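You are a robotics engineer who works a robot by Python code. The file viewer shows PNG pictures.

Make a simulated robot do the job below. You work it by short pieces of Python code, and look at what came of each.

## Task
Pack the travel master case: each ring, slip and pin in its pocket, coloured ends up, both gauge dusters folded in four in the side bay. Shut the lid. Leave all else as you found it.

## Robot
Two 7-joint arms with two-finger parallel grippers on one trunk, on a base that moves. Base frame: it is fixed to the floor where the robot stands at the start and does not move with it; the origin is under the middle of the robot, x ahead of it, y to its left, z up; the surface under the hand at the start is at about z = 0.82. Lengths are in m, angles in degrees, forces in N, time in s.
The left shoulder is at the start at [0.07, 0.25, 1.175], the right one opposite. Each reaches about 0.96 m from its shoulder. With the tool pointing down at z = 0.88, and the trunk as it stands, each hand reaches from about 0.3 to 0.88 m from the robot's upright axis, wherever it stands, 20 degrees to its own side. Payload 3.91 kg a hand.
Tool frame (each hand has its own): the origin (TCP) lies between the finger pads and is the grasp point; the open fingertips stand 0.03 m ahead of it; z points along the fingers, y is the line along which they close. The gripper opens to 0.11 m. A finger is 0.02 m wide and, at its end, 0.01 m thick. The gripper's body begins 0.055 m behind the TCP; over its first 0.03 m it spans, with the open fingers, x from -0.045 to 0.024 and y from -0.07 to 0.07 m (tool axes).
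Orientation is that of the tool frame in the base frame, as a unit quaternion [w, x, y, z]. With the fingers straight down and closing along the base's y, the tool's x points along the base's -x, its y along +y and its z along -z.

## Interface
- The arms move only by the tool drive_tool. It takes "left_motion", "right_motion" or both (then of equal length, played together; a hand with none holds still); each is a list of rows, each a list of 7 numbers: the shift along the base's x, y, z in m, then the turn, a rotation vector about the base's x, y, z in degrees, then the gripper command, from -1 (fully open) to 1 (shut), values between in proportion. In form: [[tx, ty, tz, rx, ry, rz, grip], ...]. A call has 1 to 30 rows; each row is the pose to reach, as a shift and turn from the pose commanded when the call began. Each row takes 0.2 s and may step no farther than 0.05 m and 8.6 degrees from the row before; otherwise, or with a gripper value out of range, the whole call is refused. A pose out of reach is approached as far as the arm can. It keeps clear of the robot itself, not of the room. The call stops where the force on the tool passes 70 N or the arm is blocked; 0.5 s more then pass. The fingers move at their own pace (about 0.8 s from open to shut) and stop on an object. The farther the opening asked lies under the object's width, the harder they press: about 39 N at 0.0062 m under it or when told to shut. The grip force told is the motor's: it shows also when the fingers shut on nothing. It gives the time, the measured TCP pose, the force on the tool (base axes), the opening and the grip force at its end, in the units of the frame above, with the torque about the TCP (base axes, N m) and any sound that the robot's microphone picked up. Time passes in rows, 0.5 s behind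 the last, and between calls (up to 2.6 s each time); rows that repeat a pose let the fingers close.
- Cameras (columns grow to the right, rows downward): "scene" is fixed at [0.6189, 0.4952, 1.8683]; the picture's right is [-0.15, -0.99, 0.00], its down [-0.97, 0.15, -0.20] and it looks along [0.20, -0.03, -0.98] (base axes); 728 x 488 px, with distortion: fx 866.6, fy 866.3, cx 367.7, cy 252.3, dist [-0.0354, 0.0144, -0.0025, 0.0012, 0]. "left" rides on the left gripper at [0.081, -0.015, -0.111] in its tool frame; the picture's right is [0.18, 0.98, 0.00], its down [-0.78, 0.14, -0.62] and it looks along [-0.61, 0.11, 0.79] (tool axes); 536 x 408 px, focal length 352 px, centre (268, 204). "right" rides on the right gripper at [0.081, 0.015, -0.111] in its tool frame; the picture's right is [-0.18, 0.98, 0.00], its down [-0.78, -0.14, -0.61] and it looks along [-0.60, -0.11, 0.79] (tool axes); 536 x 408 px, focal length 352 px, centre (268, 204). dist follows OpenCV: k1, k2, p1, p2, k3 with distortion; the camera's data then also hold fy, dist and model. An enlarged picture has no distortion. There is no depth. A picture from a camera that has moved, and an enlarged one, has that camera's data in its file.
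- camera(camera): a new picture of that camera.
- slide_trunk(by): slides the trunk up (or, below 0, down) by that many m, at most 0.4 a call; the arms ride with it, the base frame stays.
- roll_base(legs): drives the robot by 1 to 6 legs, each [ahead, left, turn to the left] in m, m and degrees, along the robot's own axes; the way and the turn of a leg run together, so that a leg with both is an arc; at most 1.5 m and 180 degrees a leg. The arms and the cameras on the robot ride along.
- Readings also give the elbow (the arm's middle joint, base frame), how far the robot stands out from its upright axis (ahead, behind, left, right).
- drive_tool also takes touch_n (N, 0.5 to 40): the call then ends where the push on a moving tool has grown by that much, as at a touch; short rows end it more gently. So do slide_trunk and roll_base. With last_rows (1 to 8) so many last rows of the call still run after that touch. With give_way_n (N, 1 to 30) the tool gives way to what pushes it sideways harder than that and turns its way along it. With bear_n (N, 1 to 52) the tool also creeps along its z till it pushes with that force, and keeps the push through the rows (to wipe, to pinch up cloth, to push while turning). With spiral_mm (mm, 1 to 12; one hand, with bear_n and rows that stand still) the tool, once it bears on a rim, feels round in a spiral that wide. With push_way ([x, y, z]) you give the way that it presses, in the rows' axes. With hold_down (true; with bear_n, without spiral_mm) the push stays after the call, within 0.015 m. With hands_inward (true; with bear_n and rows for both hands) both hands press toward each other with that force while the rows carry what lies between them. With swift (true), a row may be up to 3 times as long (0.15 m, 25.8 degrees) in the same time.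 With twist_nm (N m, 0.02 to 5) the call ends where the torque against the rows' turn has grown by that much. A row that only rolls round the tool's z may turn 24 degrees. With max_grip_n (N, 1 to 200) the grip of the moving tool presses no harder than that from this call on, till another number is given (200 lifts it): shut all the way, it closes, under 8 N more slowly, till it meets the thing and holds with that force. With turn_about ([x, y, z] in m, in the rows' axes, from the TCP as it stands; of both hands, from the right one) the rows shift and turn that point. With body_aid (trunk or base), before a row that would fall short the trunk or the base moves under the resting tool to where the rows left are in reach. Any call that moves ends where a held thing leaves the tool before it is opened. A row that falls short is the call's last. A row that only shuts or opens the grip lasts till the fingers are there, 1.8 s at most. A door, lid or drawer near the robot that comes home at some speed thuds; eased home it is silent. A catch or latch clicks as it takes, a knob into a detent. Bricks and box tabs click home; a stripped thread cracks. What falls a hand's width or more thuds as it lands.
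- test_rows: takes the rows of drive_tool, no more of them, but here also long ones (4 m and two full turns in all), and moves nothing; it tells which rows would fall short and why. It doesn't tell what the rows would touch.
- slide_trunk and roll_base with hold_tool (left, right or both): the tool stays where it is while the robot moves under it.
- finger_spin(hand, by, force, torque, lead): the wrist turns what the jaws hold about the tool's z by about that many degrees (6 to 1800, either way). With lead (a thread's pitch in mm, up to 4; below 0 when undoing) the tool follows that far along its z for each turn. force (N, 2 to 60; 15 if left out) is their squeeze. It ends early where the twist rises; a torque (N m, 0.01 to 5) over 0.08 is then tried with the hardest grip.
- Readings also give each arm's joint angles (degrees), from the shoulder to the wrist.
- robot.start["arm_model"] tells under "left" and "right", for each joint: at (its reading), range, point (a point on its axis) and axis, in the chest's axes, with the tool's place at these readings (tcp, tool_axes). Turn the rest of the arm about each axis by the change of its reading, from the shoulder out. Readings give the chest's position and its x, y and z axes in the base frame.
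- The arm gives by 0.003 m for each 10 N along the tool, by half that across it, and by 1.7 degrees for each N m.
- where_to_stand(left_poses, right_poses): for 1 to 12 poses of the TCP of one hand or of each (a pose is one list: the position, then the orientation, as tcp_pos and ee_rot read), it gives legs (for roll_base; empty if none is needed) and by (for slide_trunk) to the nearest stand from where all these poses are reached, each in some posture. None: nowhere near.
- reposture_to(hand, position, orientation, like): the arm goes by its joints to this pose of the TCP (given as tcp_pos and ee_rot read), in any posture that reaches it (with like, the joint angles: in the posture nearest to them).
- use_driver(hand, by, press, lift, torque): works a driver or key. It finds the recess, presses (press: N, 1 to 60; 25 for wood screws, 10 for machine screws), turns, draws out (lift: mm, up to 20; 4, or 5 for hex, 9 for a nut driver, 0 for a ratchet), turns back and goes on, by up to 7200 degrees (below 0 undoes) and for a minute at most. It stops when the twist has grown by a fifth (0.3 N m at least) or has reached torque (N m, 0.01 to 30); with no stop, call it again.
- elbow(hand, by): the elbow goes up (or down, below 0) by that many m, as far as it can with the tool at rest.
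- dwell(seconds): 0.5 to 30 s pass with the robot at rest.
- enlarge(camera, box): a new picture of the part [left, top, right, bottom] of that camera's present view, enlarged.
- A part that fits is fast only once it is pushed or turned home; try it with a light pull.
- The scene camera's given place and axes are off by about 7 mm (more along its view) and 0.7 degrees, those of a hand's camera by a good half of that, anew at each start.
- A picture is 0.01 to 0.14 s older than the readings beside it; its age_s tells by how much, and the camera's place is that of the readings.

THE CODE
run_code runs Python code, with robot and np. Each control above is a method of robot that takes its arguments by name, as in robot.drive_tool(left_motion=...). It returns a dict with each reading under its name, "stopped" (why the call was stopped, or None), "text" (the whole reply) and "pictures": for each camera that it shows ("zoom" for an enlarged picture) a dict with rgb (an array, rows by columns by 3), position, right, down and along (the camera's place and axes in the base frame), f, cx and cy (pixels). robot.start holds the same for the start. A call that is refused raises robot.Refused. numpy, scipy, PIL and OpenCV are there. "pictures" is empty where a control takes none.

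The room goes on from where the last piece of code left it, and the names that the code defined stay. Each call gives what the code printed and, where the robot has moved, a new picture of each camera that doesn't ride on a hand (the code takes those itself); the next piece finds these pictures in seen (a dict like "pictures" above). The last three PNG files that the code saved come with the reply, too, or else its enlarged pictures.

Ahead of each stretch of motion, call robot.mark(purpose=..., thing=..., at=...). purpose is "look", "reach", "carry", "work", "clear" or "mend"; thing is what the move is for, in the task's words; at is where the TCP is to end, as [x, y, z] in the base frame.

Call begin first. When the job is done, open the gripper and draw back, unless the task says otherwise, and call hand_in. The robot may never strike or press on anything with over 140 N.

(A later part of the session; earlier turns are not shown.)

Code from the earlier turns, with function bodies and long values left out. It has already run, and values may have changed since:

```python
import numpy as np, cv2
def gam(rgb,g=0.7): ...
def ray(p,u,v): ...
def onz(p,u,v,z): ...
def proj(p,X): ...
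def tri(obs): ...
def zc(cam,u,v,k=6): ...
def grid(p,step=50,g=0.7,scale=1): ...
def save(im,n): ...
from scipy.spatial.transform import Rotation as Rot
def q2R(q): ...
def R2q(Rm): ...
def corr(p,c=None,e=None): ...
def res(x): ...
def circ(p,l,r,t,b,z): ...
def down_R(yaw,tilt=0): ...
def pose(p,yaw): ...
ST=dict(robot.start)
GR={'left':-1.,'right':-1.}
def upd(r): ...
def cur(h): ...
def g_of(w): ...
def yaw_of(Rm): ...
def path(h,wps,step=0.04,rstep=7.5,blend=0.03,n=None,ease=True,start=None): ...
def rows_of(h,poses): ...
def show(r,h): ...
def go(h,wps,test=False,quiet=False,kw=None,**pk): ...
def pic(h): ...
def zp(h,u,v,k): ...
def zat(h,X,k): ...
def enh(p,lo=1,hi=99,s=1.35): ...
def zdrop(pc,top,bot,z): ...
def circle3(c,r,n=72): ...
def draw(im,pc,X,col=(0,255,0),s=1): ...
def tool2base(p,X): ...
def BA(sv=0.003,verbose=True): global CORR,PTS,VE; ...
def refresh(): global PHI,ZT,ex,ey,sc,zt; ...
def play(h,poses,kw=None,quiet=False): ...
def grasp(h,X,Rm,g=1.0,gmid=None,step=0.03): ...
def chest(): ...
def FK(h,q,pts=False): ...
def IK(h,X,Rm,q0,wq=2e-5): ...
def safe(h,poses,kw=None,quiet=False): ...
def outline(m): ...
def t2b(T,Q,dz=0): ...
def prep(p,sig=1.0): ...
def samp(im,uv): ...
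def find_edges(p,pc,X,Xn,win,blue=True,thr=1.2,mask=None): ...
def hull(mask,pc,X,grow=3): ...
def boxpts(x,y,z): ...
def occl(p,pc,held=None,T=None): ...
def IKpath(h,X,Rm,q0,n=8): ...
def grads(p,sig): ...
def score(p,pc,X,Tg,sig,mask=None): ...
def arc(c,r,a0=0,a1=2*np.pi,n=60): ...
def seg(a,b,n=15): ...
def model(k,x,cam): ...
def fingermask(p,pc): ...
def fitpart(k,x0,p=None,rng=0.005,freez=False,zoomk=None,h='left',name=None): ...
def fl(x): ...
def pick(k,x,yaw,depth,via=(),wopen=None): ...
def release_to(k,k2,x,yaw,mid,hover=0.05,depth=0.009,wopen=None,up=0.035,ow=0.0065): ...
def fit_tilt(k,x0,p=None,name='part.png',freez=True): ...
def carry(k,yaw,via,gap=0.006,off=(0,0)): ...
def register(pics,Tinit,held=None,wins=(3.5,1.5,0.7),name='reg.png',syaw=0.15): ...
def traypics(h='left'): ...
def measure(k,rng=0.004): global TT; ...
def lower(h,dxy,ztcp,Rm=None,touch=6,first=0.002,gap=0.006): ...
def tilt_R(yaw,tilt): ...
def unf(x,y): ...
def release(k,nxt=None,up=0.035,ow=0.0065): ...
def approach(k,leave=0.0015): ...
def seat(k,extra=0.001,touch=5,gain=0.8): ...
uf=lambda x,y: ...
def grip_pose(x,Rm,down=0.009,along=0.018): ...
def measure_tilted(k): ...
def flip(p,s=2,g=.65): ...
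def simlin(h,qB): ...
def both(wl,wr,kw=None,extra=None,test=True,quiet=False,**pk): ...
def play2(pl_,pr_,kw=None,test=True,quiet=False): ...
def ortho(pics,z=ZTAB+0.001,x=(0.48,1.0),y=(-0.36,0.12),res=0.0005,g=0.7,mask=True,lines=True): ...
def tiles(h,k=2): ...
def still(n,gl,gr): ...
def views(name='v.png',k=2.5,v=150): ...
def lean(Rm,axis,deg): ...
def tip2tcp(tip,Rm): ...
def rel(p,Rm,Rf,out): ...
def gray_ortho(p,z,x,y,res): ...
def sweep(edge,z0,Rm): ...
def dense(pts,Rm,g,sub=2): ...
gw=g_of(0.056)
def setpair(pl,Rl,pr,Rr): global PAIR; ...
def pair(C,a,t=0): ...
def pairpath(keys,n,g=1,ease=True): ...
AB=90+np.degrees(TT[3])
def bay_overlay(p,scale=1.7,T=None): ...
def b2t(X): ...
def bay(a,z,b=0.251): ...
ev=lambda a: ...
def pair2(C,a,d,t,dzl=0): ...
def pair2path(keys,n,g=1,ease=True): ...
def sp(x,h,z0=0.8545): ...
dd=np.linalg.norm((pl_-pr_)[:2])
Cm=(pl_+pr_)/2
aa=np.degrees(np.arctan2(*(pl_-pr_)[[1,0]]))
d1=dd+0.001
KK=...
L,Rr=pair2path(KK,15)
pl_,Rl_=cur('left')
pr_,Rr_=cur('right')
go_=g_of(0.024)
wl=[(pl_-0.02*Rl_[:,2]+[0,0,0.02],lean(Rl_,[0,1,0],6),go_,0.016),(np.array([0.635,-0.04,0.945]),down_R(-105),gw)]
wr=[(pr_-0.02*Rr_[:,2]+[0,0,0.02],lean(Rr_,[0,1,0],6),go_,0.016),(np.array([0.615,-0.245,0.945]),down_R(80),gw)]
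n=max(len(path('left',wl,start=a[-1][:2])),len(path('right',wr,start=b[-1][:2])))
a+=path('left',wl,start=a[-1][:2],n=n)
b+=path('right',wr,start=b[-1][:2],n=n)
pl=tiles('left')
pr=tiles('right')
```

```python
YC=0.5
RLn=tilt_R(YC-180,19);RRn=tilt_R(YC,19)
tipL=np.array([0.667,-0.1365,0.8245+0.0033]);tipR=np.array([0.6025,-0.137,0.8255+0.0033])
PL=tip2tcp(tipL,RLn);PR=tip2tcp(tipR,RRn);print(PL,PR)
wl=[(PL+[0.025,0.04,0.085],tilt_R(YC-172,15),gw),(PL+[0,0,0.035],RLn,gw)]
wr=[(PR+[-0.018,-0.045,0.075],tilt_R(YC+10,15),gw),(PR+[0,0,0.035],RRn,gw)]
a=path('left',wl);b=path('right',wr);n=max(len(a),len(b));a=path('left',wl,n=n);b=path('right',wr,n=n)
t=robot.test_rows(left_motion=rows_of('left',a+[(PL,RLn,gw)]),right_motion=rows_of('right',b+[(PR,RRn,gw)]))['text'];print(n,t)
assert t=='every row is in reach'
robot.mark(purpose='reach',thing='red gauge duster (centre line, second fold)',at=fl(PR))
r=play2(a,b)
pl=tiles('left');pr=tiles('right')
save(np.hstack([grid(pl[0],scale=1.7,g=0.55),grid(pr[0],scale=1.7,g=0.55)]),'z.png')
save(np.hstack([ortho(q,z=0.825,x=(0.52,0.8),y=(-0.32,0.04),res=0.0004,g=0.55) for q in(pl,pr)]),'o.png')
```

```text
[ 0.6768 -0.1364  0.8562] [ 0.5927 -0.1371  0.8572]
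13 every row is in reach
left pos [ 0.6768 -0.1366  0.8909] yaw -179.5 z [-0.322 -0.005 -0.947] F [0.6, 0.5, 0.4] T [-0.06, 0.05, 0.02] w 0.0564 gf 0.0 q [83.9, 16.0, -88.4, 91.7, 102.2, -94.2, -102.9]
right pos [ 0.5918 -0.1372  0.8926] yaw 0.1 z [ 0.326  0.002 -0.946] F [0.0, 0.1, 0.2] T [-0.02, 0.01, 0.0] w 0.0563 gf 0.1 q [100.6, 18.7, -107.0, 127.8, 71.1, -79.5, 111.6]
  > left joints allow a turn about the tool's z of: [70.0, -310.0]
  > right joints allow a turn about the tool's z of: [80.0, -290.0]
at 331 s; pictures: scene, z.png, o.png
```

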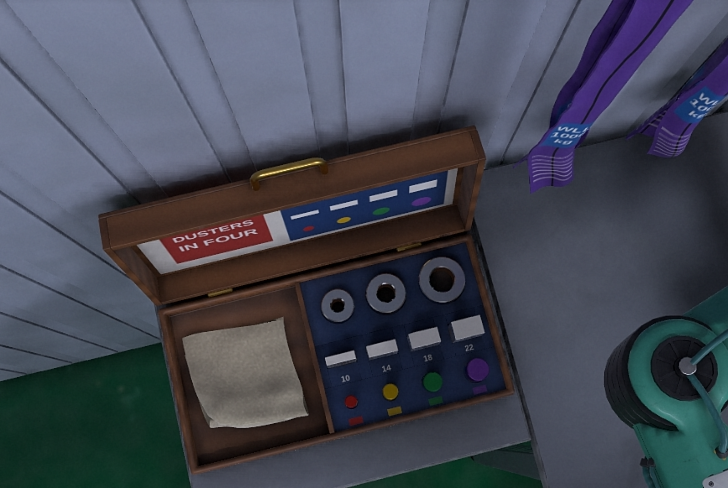

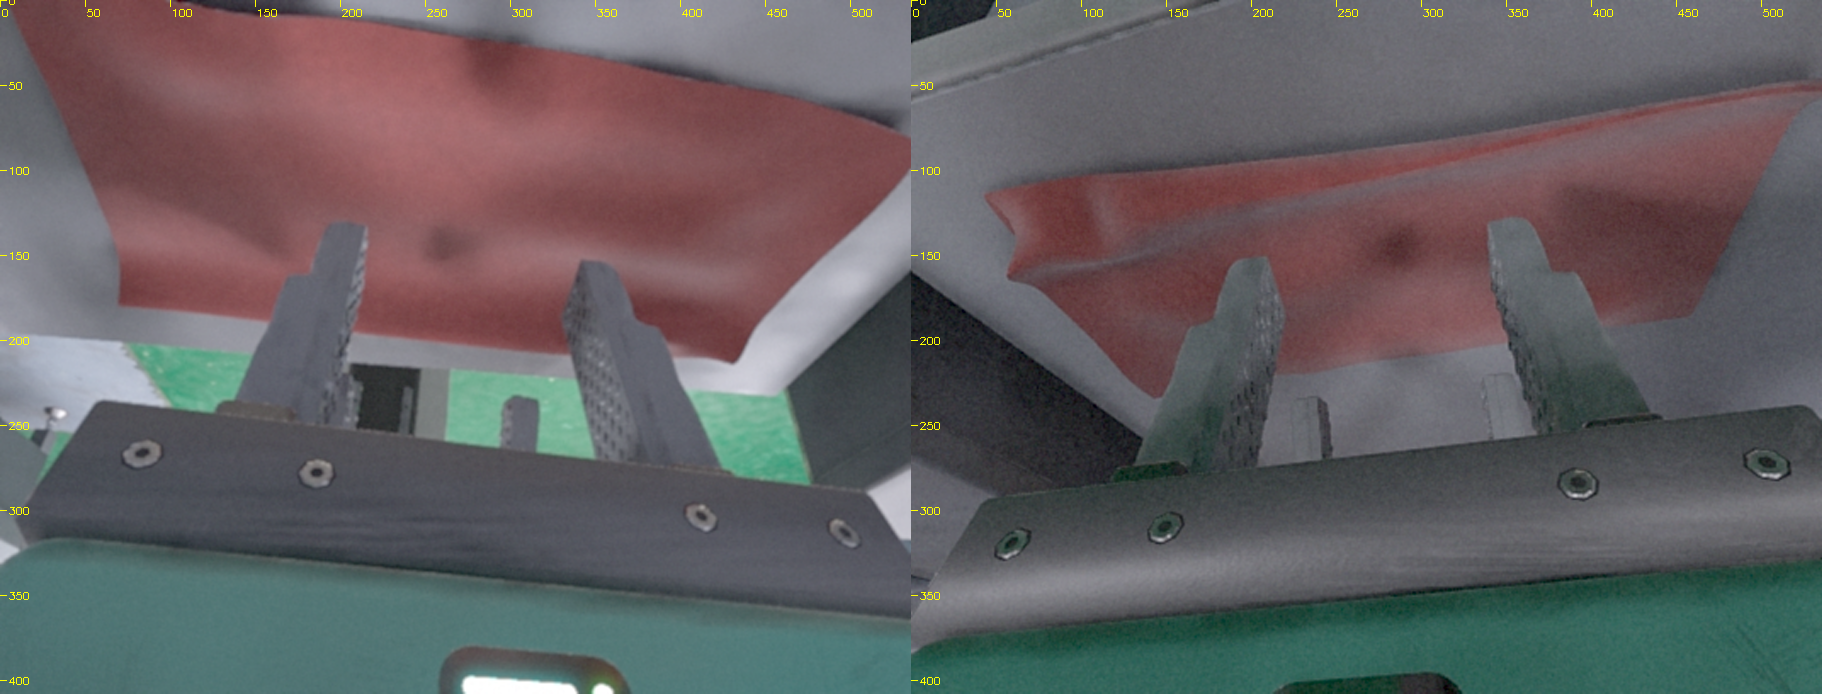

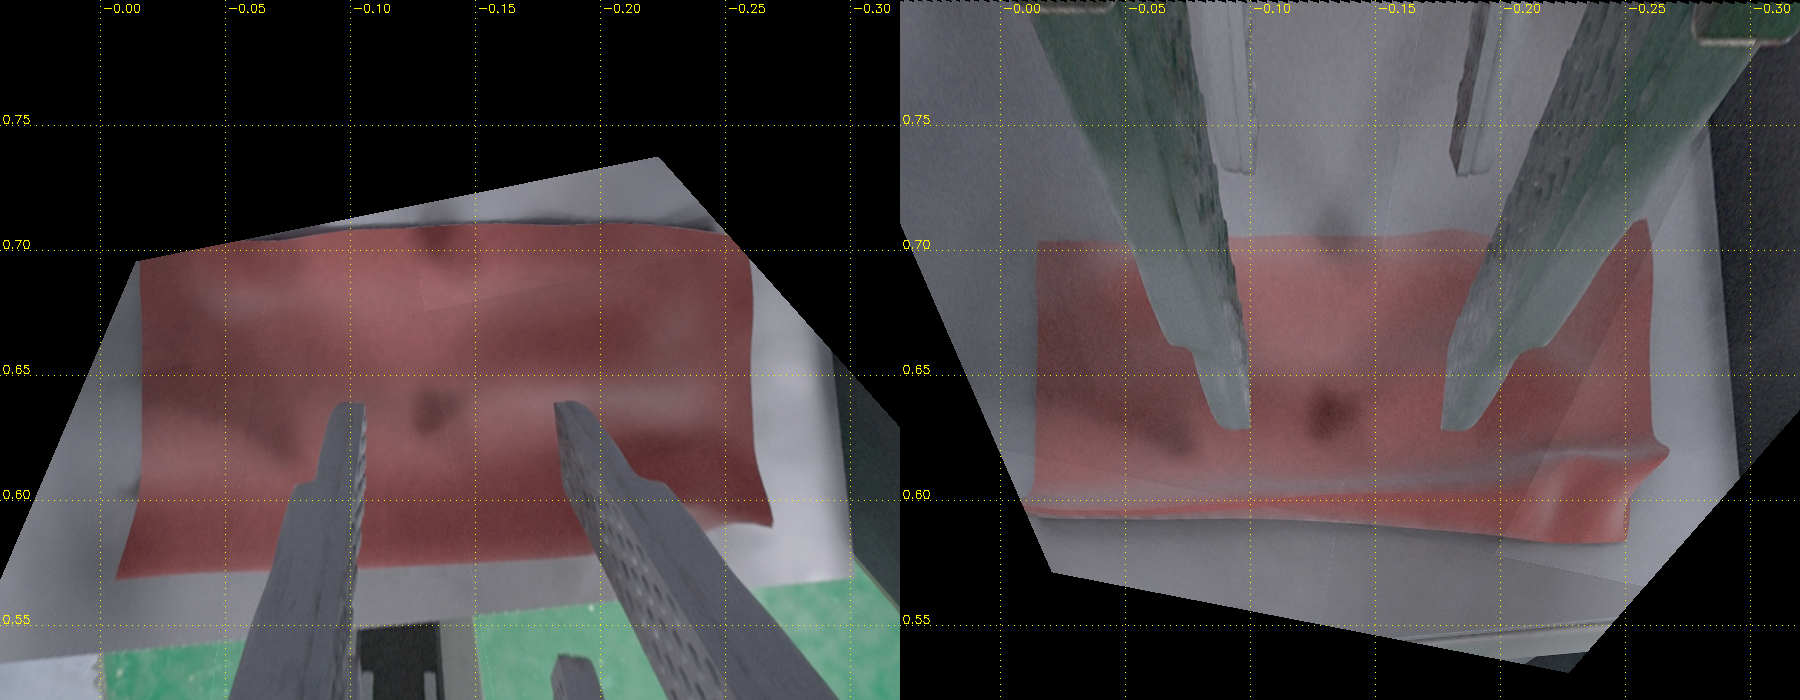

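```python
yR=-0.1365;yL=-0.138
robot.mark(purpose='reach',thing='red gauge duster (centre line, second fold)',at=[0.587,yR,0.8585])
b=[(np.array([x,yR,z]),RRn,gw) for x,z in[(0.598,0.884),(0.601,0.874),(0.5995,0.869),(0.596,0.865),(0.591,0.8615),(0.587,0.859),(0.5865,0.8588),(0.5865,0.8588)]]
a=[(np.array([0.6768,yL,z]),RLn,gw) for z in(0.888,0.884,0.88,0.875,0.87,0.865,0.86,0.858)]
r=play2(a,b)
pl=tiles('left');pr=tiles('right')
save(np.hstack([grid(pl[0],scale=1.7,g=0.55),grid(pr[0],scale=1.7,g=0.55)]),'z.png')
save(np.hstack([ortho(q,z=0.825,x=(0.52,0.8),y=(-0.32,0.04),res=0.0004,g=0.55) for q in(pl,pr)]),'o.png')
```

```text
left pos [ 0.6773 -0.1376  0.8579] yaw -179.5 z [-0.329  0.006 -0.944] F [0.5, 0.2, 0.0] T [-0.01, 0.05, 0.0] w 0.0564 gf 0.1 q [81.8, 15.3, -90.6, 90.2, 100.3, -92.3, -104.0]
right pos [ 0.5876 -0.1364  0.8587] yaw 0.6 z [ 0.324  0.006 -0.946] F [0.1, 0.2, 0.0] T [-0.03, 0.01, -0.01] w 0.0563 gf 0.0 q [97.0, 17.7, -109.9, 127.4, 66.0, -78.6, 113.1]
  > left joints allow a turn about the tool's z of: [60.0, -310.0]
  > right joints allow a turn about the tool's z of: [80.0, -300.0]
at 333 s; pictures: scene, z.png, o.png
```

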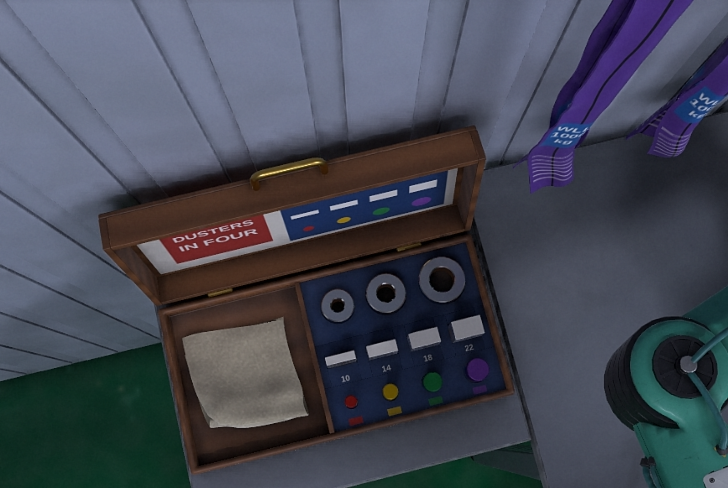

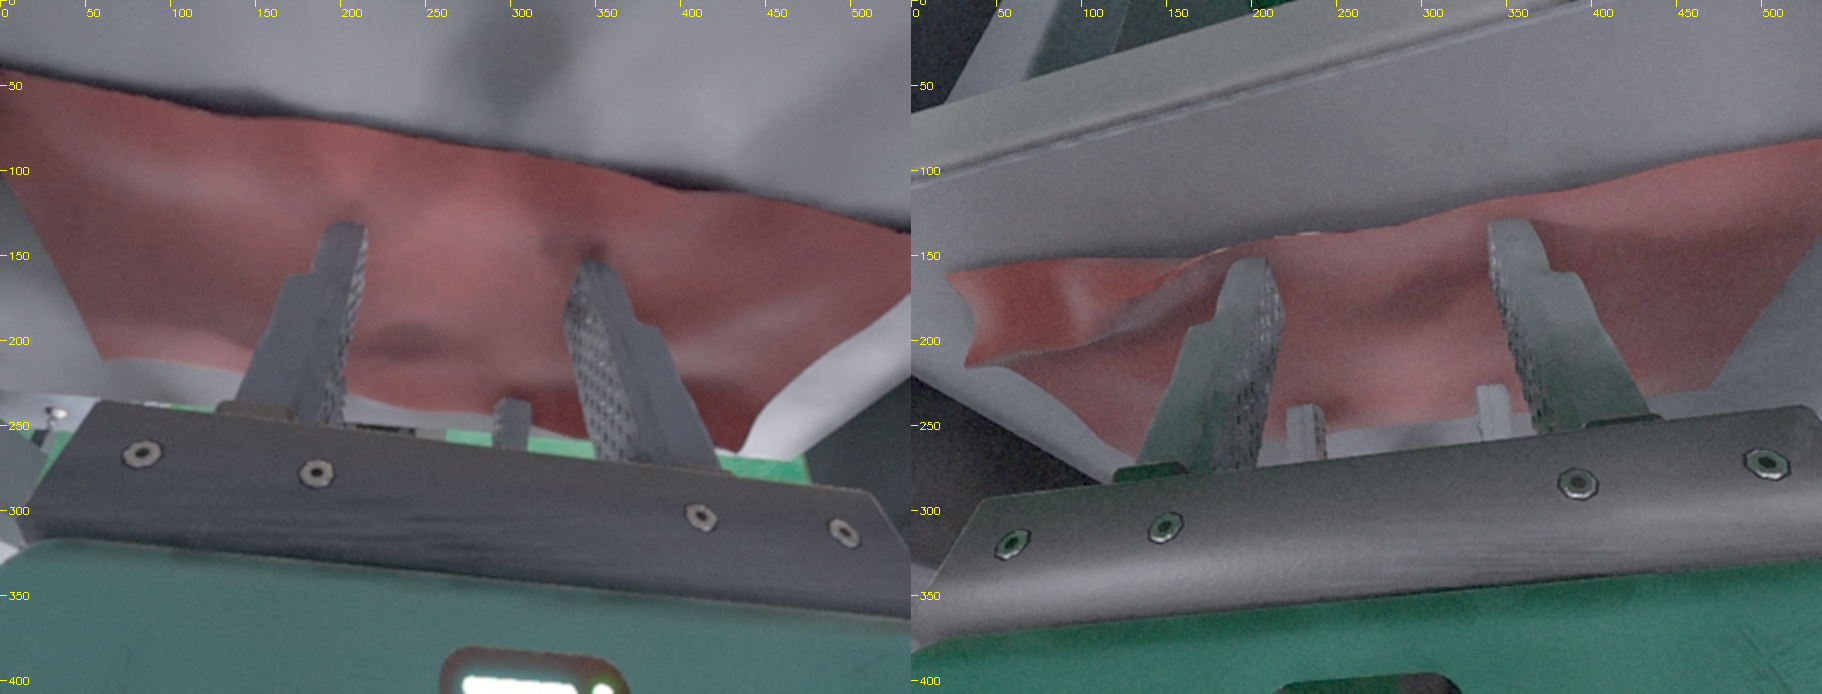

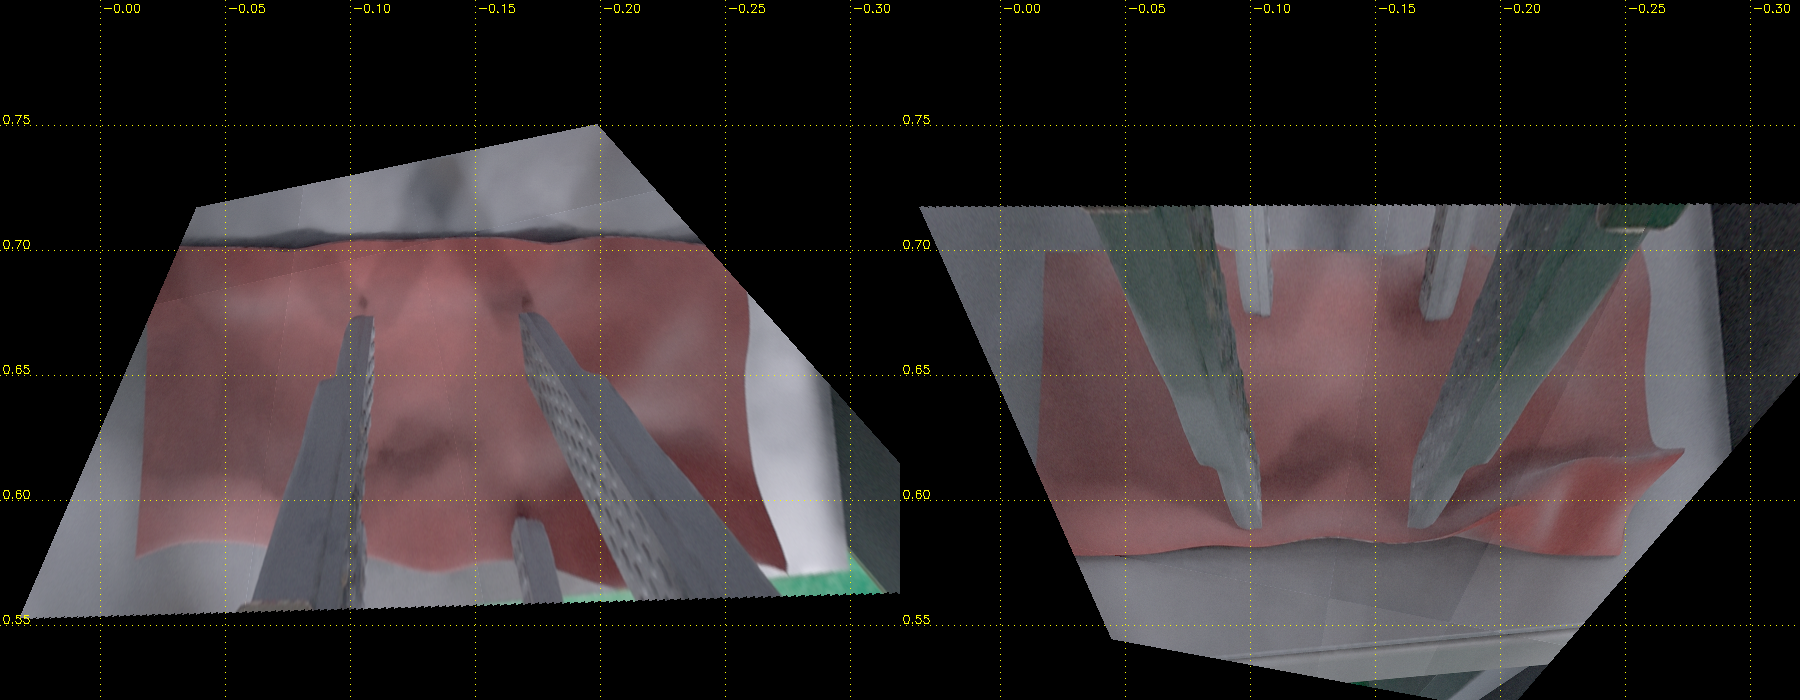

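```python
robot.mark(purpose='work',thing='red gauge duster (pinch the centre line)',at=fl(cur('right')[0]-[0,0,0.003]))
a,b=still(3,gw,gw);a2,b2=still(2,1,1)
r=play2(a+a2,b+b2,kw=dict(bear_n=8),test=False)
views()
pl=tiles('left');pr=tiles('right')
save(np.hstack([ortho(q,z=0.825,x=(0.52,0.8),y=(-0.32,0.04),res=0.0004,g=0.55) for q in(pl,pr)]),'o.png')
```

```text
left pos [ 0.6746 -0.1379  0.8549] yaw -179.6 z [-0.326 -0.003 -0.946] F [0.3, 1.1, 6.7] T [-0.03, 0.09, -0.03] w 0.0036 gf 39.0 q [81.2, 15.5, -90.5, 90.6, 99.8, -91.9, -104.1]
right pos [ 0.59   -0.1359  0.8544] yaw 0.9 z [ 0.331  0.003 -0.944] F [0.4, 0.0, 10.1] T [0.03, -0.04, 0.01] w 0.0036 gf 39.0 q [96.4, 17.6, -110.2, 126.8, 65.0, -78.6, 112.7]
  > left joints allow a turn about the tool's z of: [60.0, -300.0]
  > right joints allow a turn about the tool's z of: [80.0, -300.0]
at 336 s; pictures: scene, v.png, o.png
```

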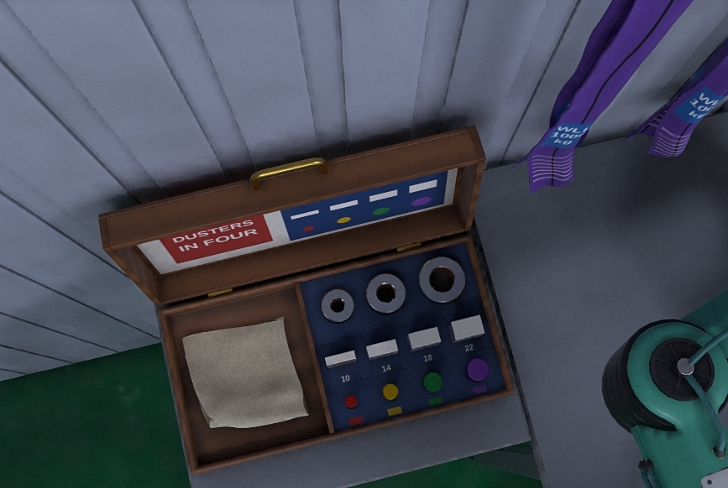

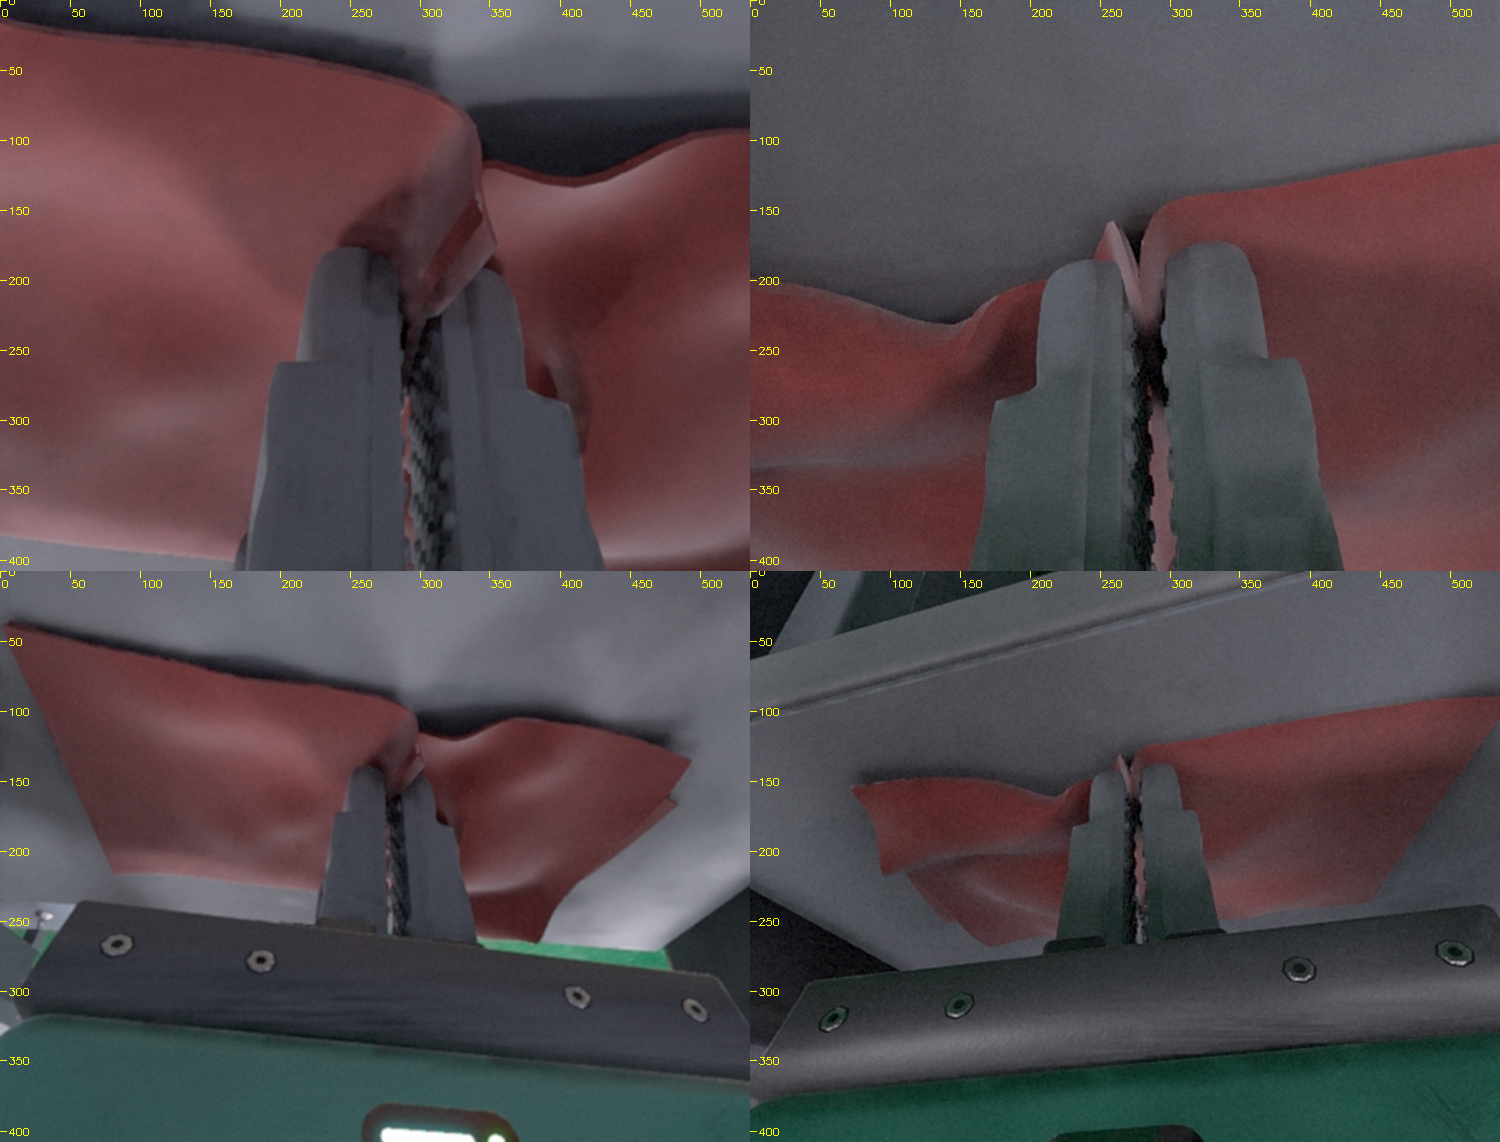

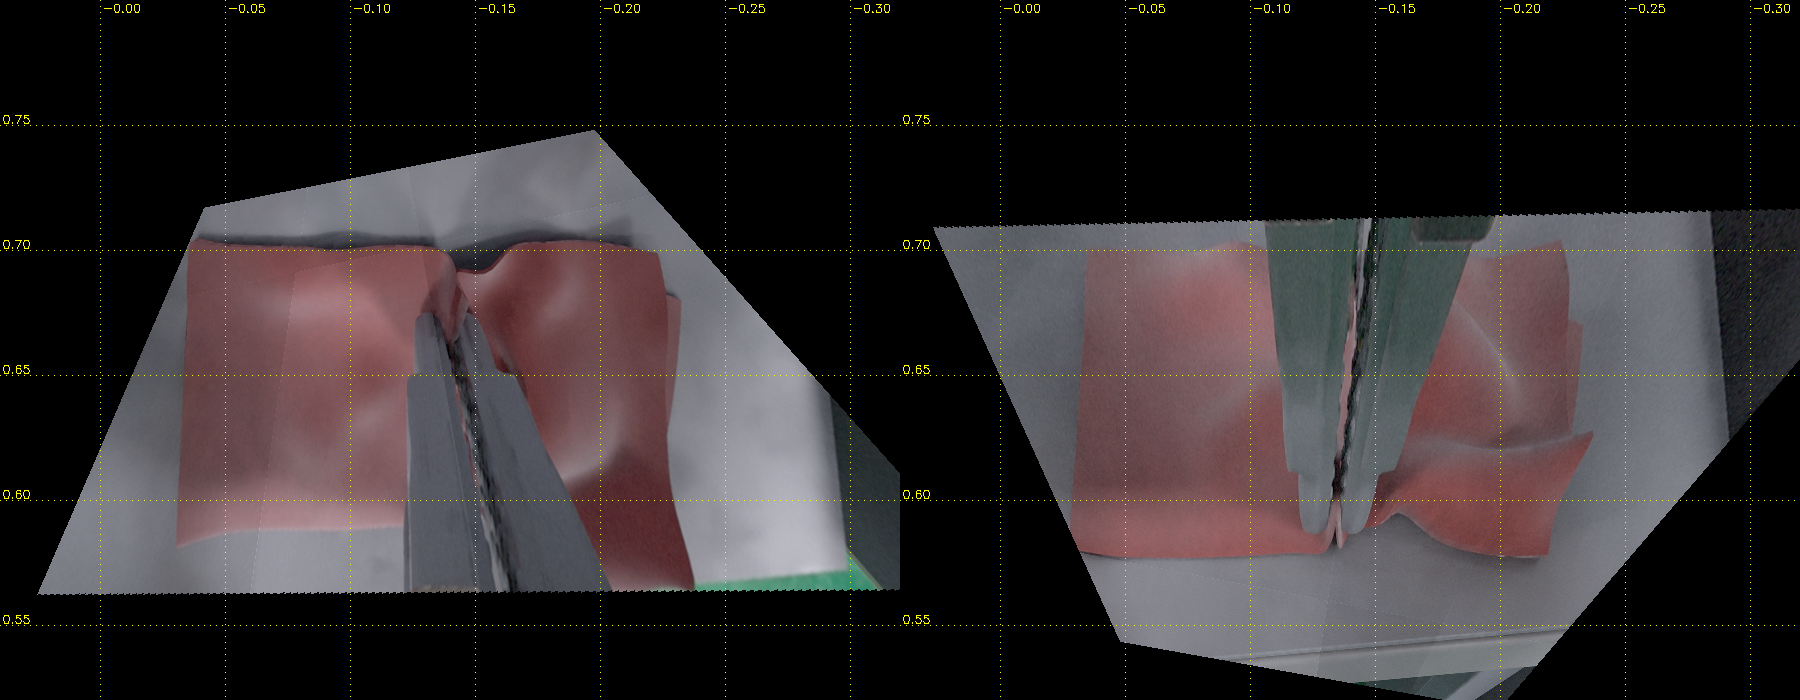

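```python
pl_,_=cur('left');pr_,_=cur('right')
setpair(np.r_[pl_[:2],0.8540],RLn,np.r_[pr_[:2],0.8552],RRn)
C0=PAIR['C'].copy();a0=PAIR['a'];C1=np.array([0.63,-0.03,1.005])
L,Rr=pairpath([(C0,a0,0),(C0+[0,0,0.06],a0,0,1),(C0+[0,0.003,0.135],a0+4,0,1),(C1,AB,5,4.2)],24)
robot.mark(purpose='carry',thing='red gauge duster (lift so that it folds in four; to the side bay)',at=fl(Rr[-1][0]))
r=play2(L,Rr)
views(k=1.6,v=130)
```

```text
pair [ 0.6323 -0.1369  0.8262] -1.9 0.0651
Traceback (most recent call last):
  File "code154", line 6, in <module>
    r=play2(L,Rr)
  File "code82", line 12, in play2
    r=upd(robot.drive_tool(left_motion=rl,right_motion=rr,**(kw or {})));GR['left']=rl[-1][6];GR['right']=rr[-1][6]
          ~~~~~~~~~~~~~~~~^^^^^^^^^^^^^^^^^^^^^^^^^^^^^^^^^^^^^^^^^^^^^
Refused: row 21 steps farther than a row can; nothing moved
at 336 s; pictures: scene
```

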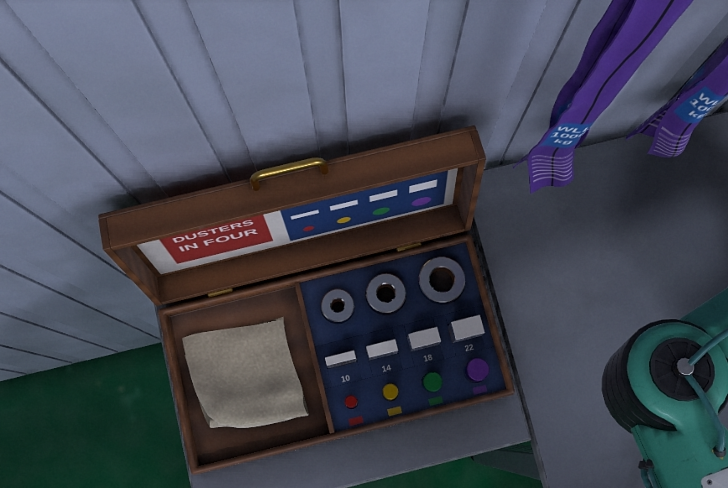

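```python
AB2=AB-1.5
Cq=C0+[0,0.003,0.135]
L,Rr=pairpath([(C0,a0,0),(C0+[0,0,0.06],a0,0,1),(Cq,a0+4,0,1),((Cq+C1)/2+[0,0,0.01],(a0+4+AB2)/2,2.5,2.1),(C1,AB2,5,2.1)],25)
print(max(np.degrees(Rot.from_matrix(b[1]@a[1].T).magnitude()) for a,b in zip(L[:-1],L[1:])))
r=play2(L,Rr)
views(k=1.6,v=130)
```

```text
7.253454457061255
left pos [0.6243 0.012  1.0294] yaw -83.0 z [ 0.119 -0.319 -0.94 ] F [-0.5, 0.9, -0.2] T [-0.11, -0.08, -0.06] w 0.0036 gf 39.0 q [98.0, 50.8, -82.5, 127.5, 99.2, -78.1, -5.4]
right pos [ 0.6312 -0.0736  1.0302] yaw 96.8 z [ 0.039  0.323 -0.946] F [0.1, 0.2, -0.2] T [-0.03, 0.02, -0.05] w 0.0035 gf 39.4 q [100.9, 22.3, -86.7, 112.6, 99.4, -74.1, -6.8]
  > left joints allow a turn about the tool's z of: [160.0, -180.0]
  > right joints allow a turn about the tool's z of: [220.0, -160.0]
at 343 s; pictures: scene, v.png
```

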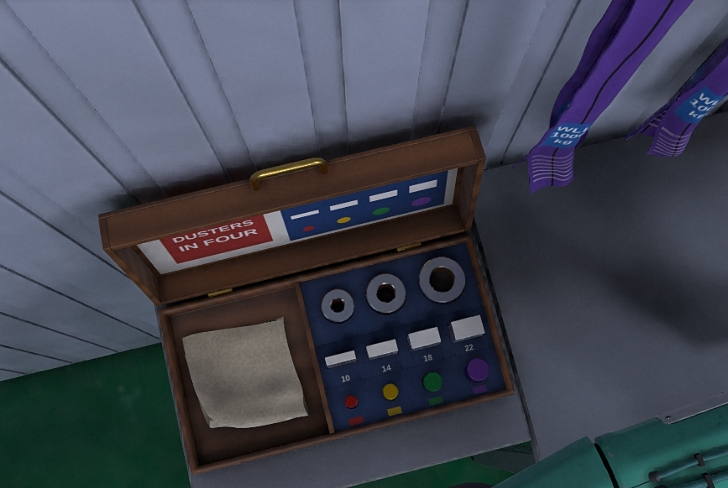

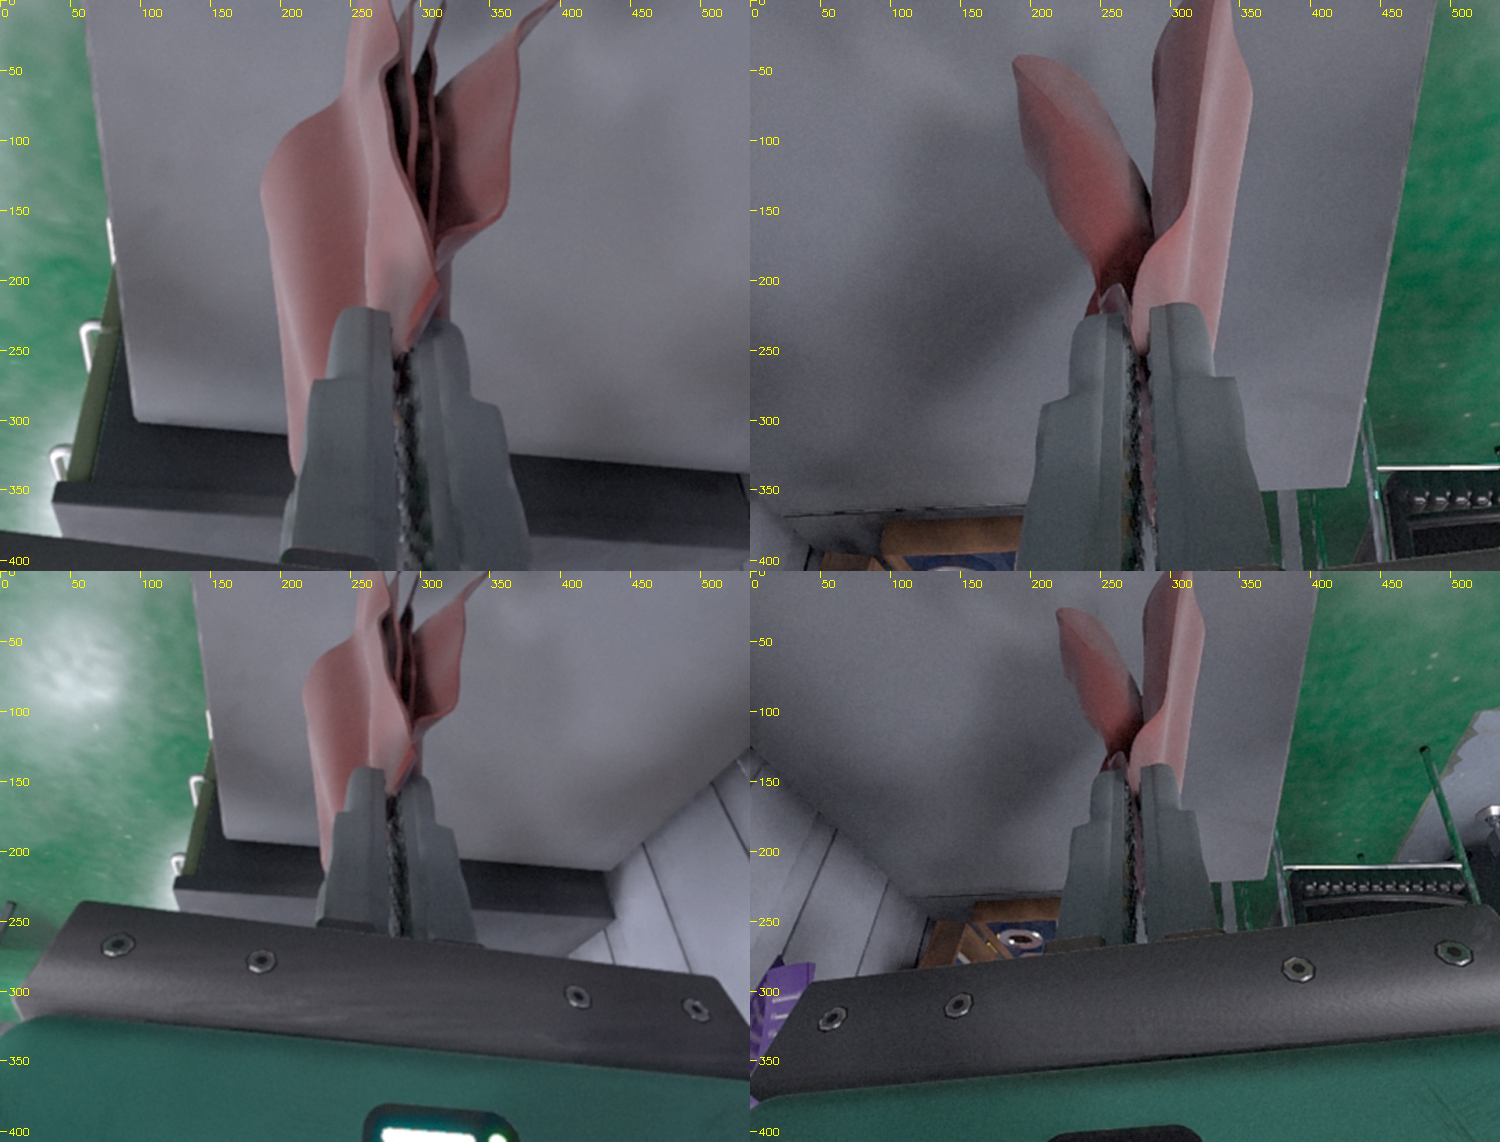

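```python
robot.mark(purpose='carry',thing='red gauge duster to the side bay',at=fl(cur('right')[0]+[-0.006,0.583,0]))
r=upd(robot.roll_base(legs=[[-0.01,0.583,0]]));show(r,['left','right']);print(ST['robot x, y, heading'])
save(np.hstack([bay_overlay(pic('left')),bay_overlay(pic('right'))]),'z.png')
save(bay_overlay(zp('scene',290,400,2.5),1.5),'s.png')
pl_,Rl_=cur('left');pr_,Rr_=cur('right');tl=pl_+0.03*Rl_[:,2];tr=pr_+0.03*Rr_[:,2];Cn=(tl+tr)/2;an=np.degrees(np.arctan2(*(tl-tr)[[1,0]]));print(b2t(Cn),an,np.linalg.norm(tl-tr))
```

```text
left pos [0.617  0.6023 1.0288] yaw -82.7 z [ 0.12  -0.316 -0.941] F [-0.6, 1.0, -0.1] T [-0.11, -0.09, -0.05] w 0.0036 gf 39.0 q [98.0, 50.6, -82.5, 127.4, 99.1, -78.0, -5.4]
right pos [0.6237 0.5173 1.0305] yaw 97.0 z [ 0.038  0.326 -0.945] F [0.4, -0.1, -0.2] T [0.0, 0.05, -0.05] w 0.0035 gf 39.4 q [100.9, 22.4, -86.7, 112.6, 99.5, -74.1, -6.7]
[0.1565, 0.4699, -0.3]
[[-0.1471  0.1891  1.0014]] 93.6909324066208 0.06592201418284288
at 347 s; pictures: scene, z.png, s.png
```

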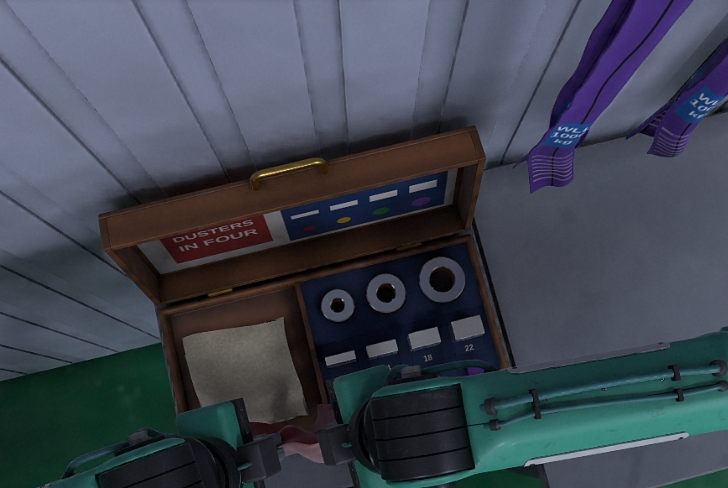

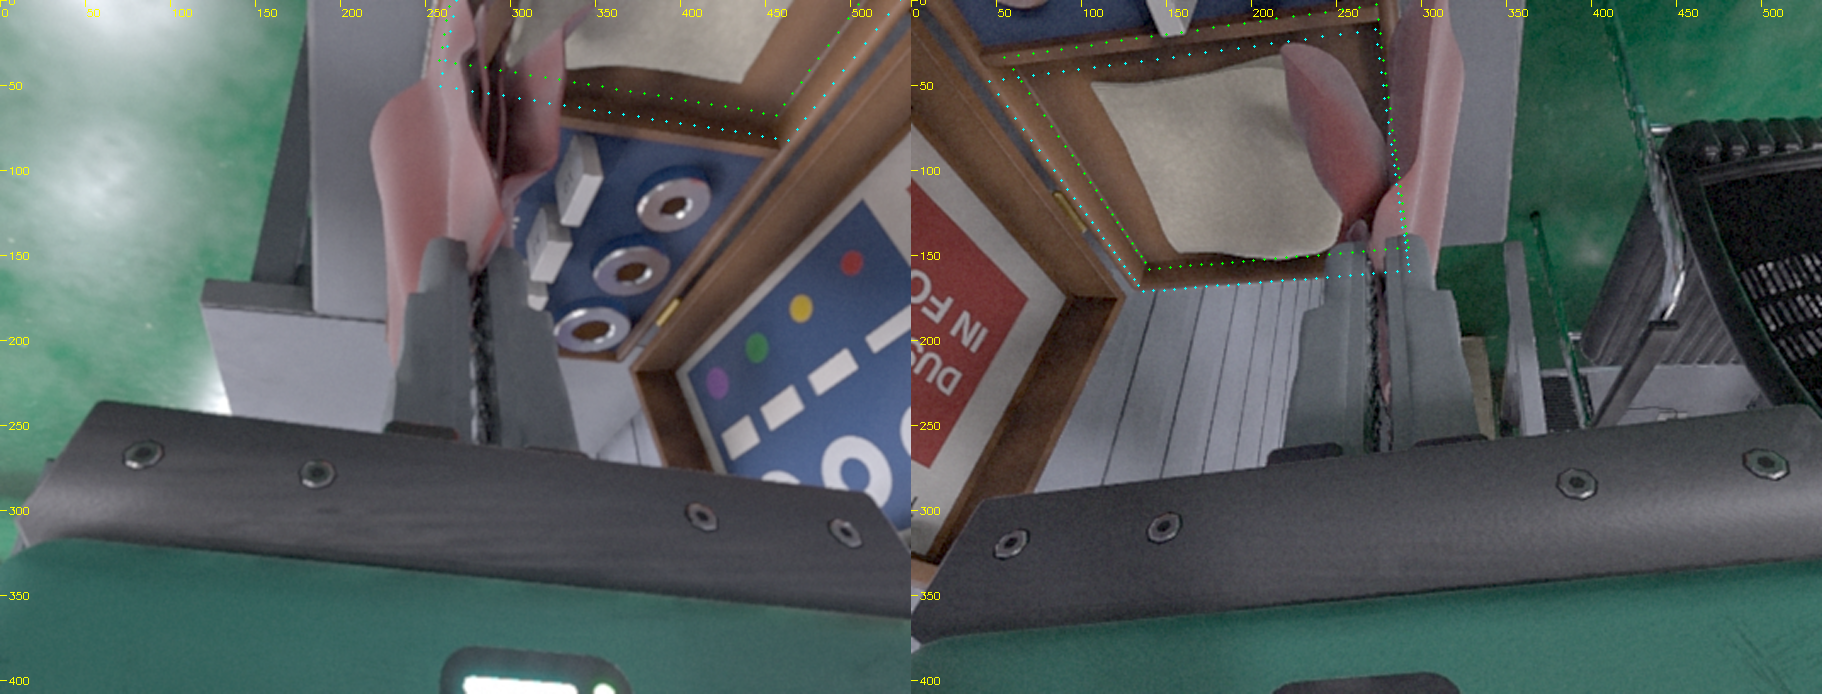

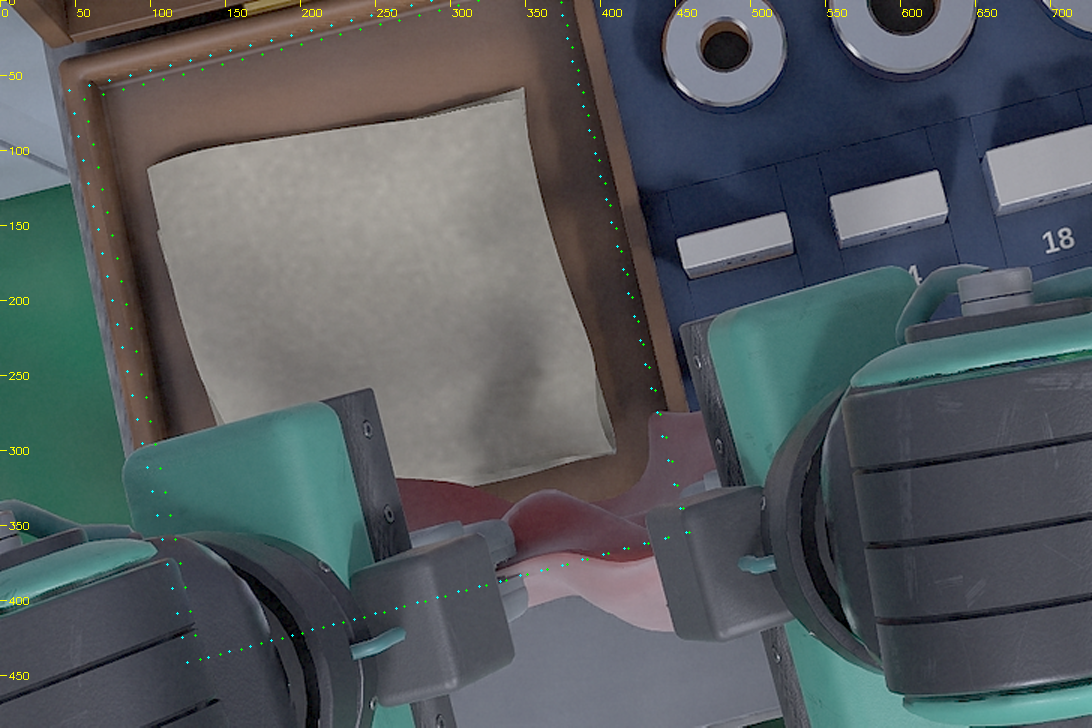

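```python
BR=0.243
K0=[(Cn+[0,0,0.003],an+1,5),(bay(-0.055,0.992,BR),AB2,17,1.3),(bay(0.008,0.958,BR),AB2,21,1)]
L,Rr=pairpath(K0,10)
robot.mark(purpose='carry',thing='red gauge duster into the side bay',at=fl(pair(bay(-0.102,0.866,BR),AB2,35)[1][0]))
r=play2(L,Rr)
save(np.hstack([bay_overlay(pic('left')),bay_overlay(pic('right'))]),'z.png')
save(bay_overlay(zp('scene',270,350,2.5),1.5),'s.png')
```

```text
left pos [0.757  0.6731 0.9838] yaw -82.6 z [ 0.379 -0.298 -0.876] F [-0.8, 0.9, -0.4] T [-0.1, -0.08, -0.04] w 0.0035 gf 38.7 q [90.8, 54.7, -85.4, 113.9, 81.6, -67.8, -25.4]
right pos [0.7638 0.5881 0.9845] yaw 97.1 z [ 0.3    0.345 -0.89 ] F [-0.1, 0.2, 0.0] T [-0.05, 0.05, -0.03] w 0.0035 gf 39.1 q [97.0, 11.5, -92.8, 92.1, 81.4, -65.4, -16.6]
  > left joints allow a turn about the tool's z of: [140.0, -200.0]
  > right joints allow a turn about the tool's z of: [190.0, -150.0]
at 351 s; pictures: scene, z.png, s.png
```

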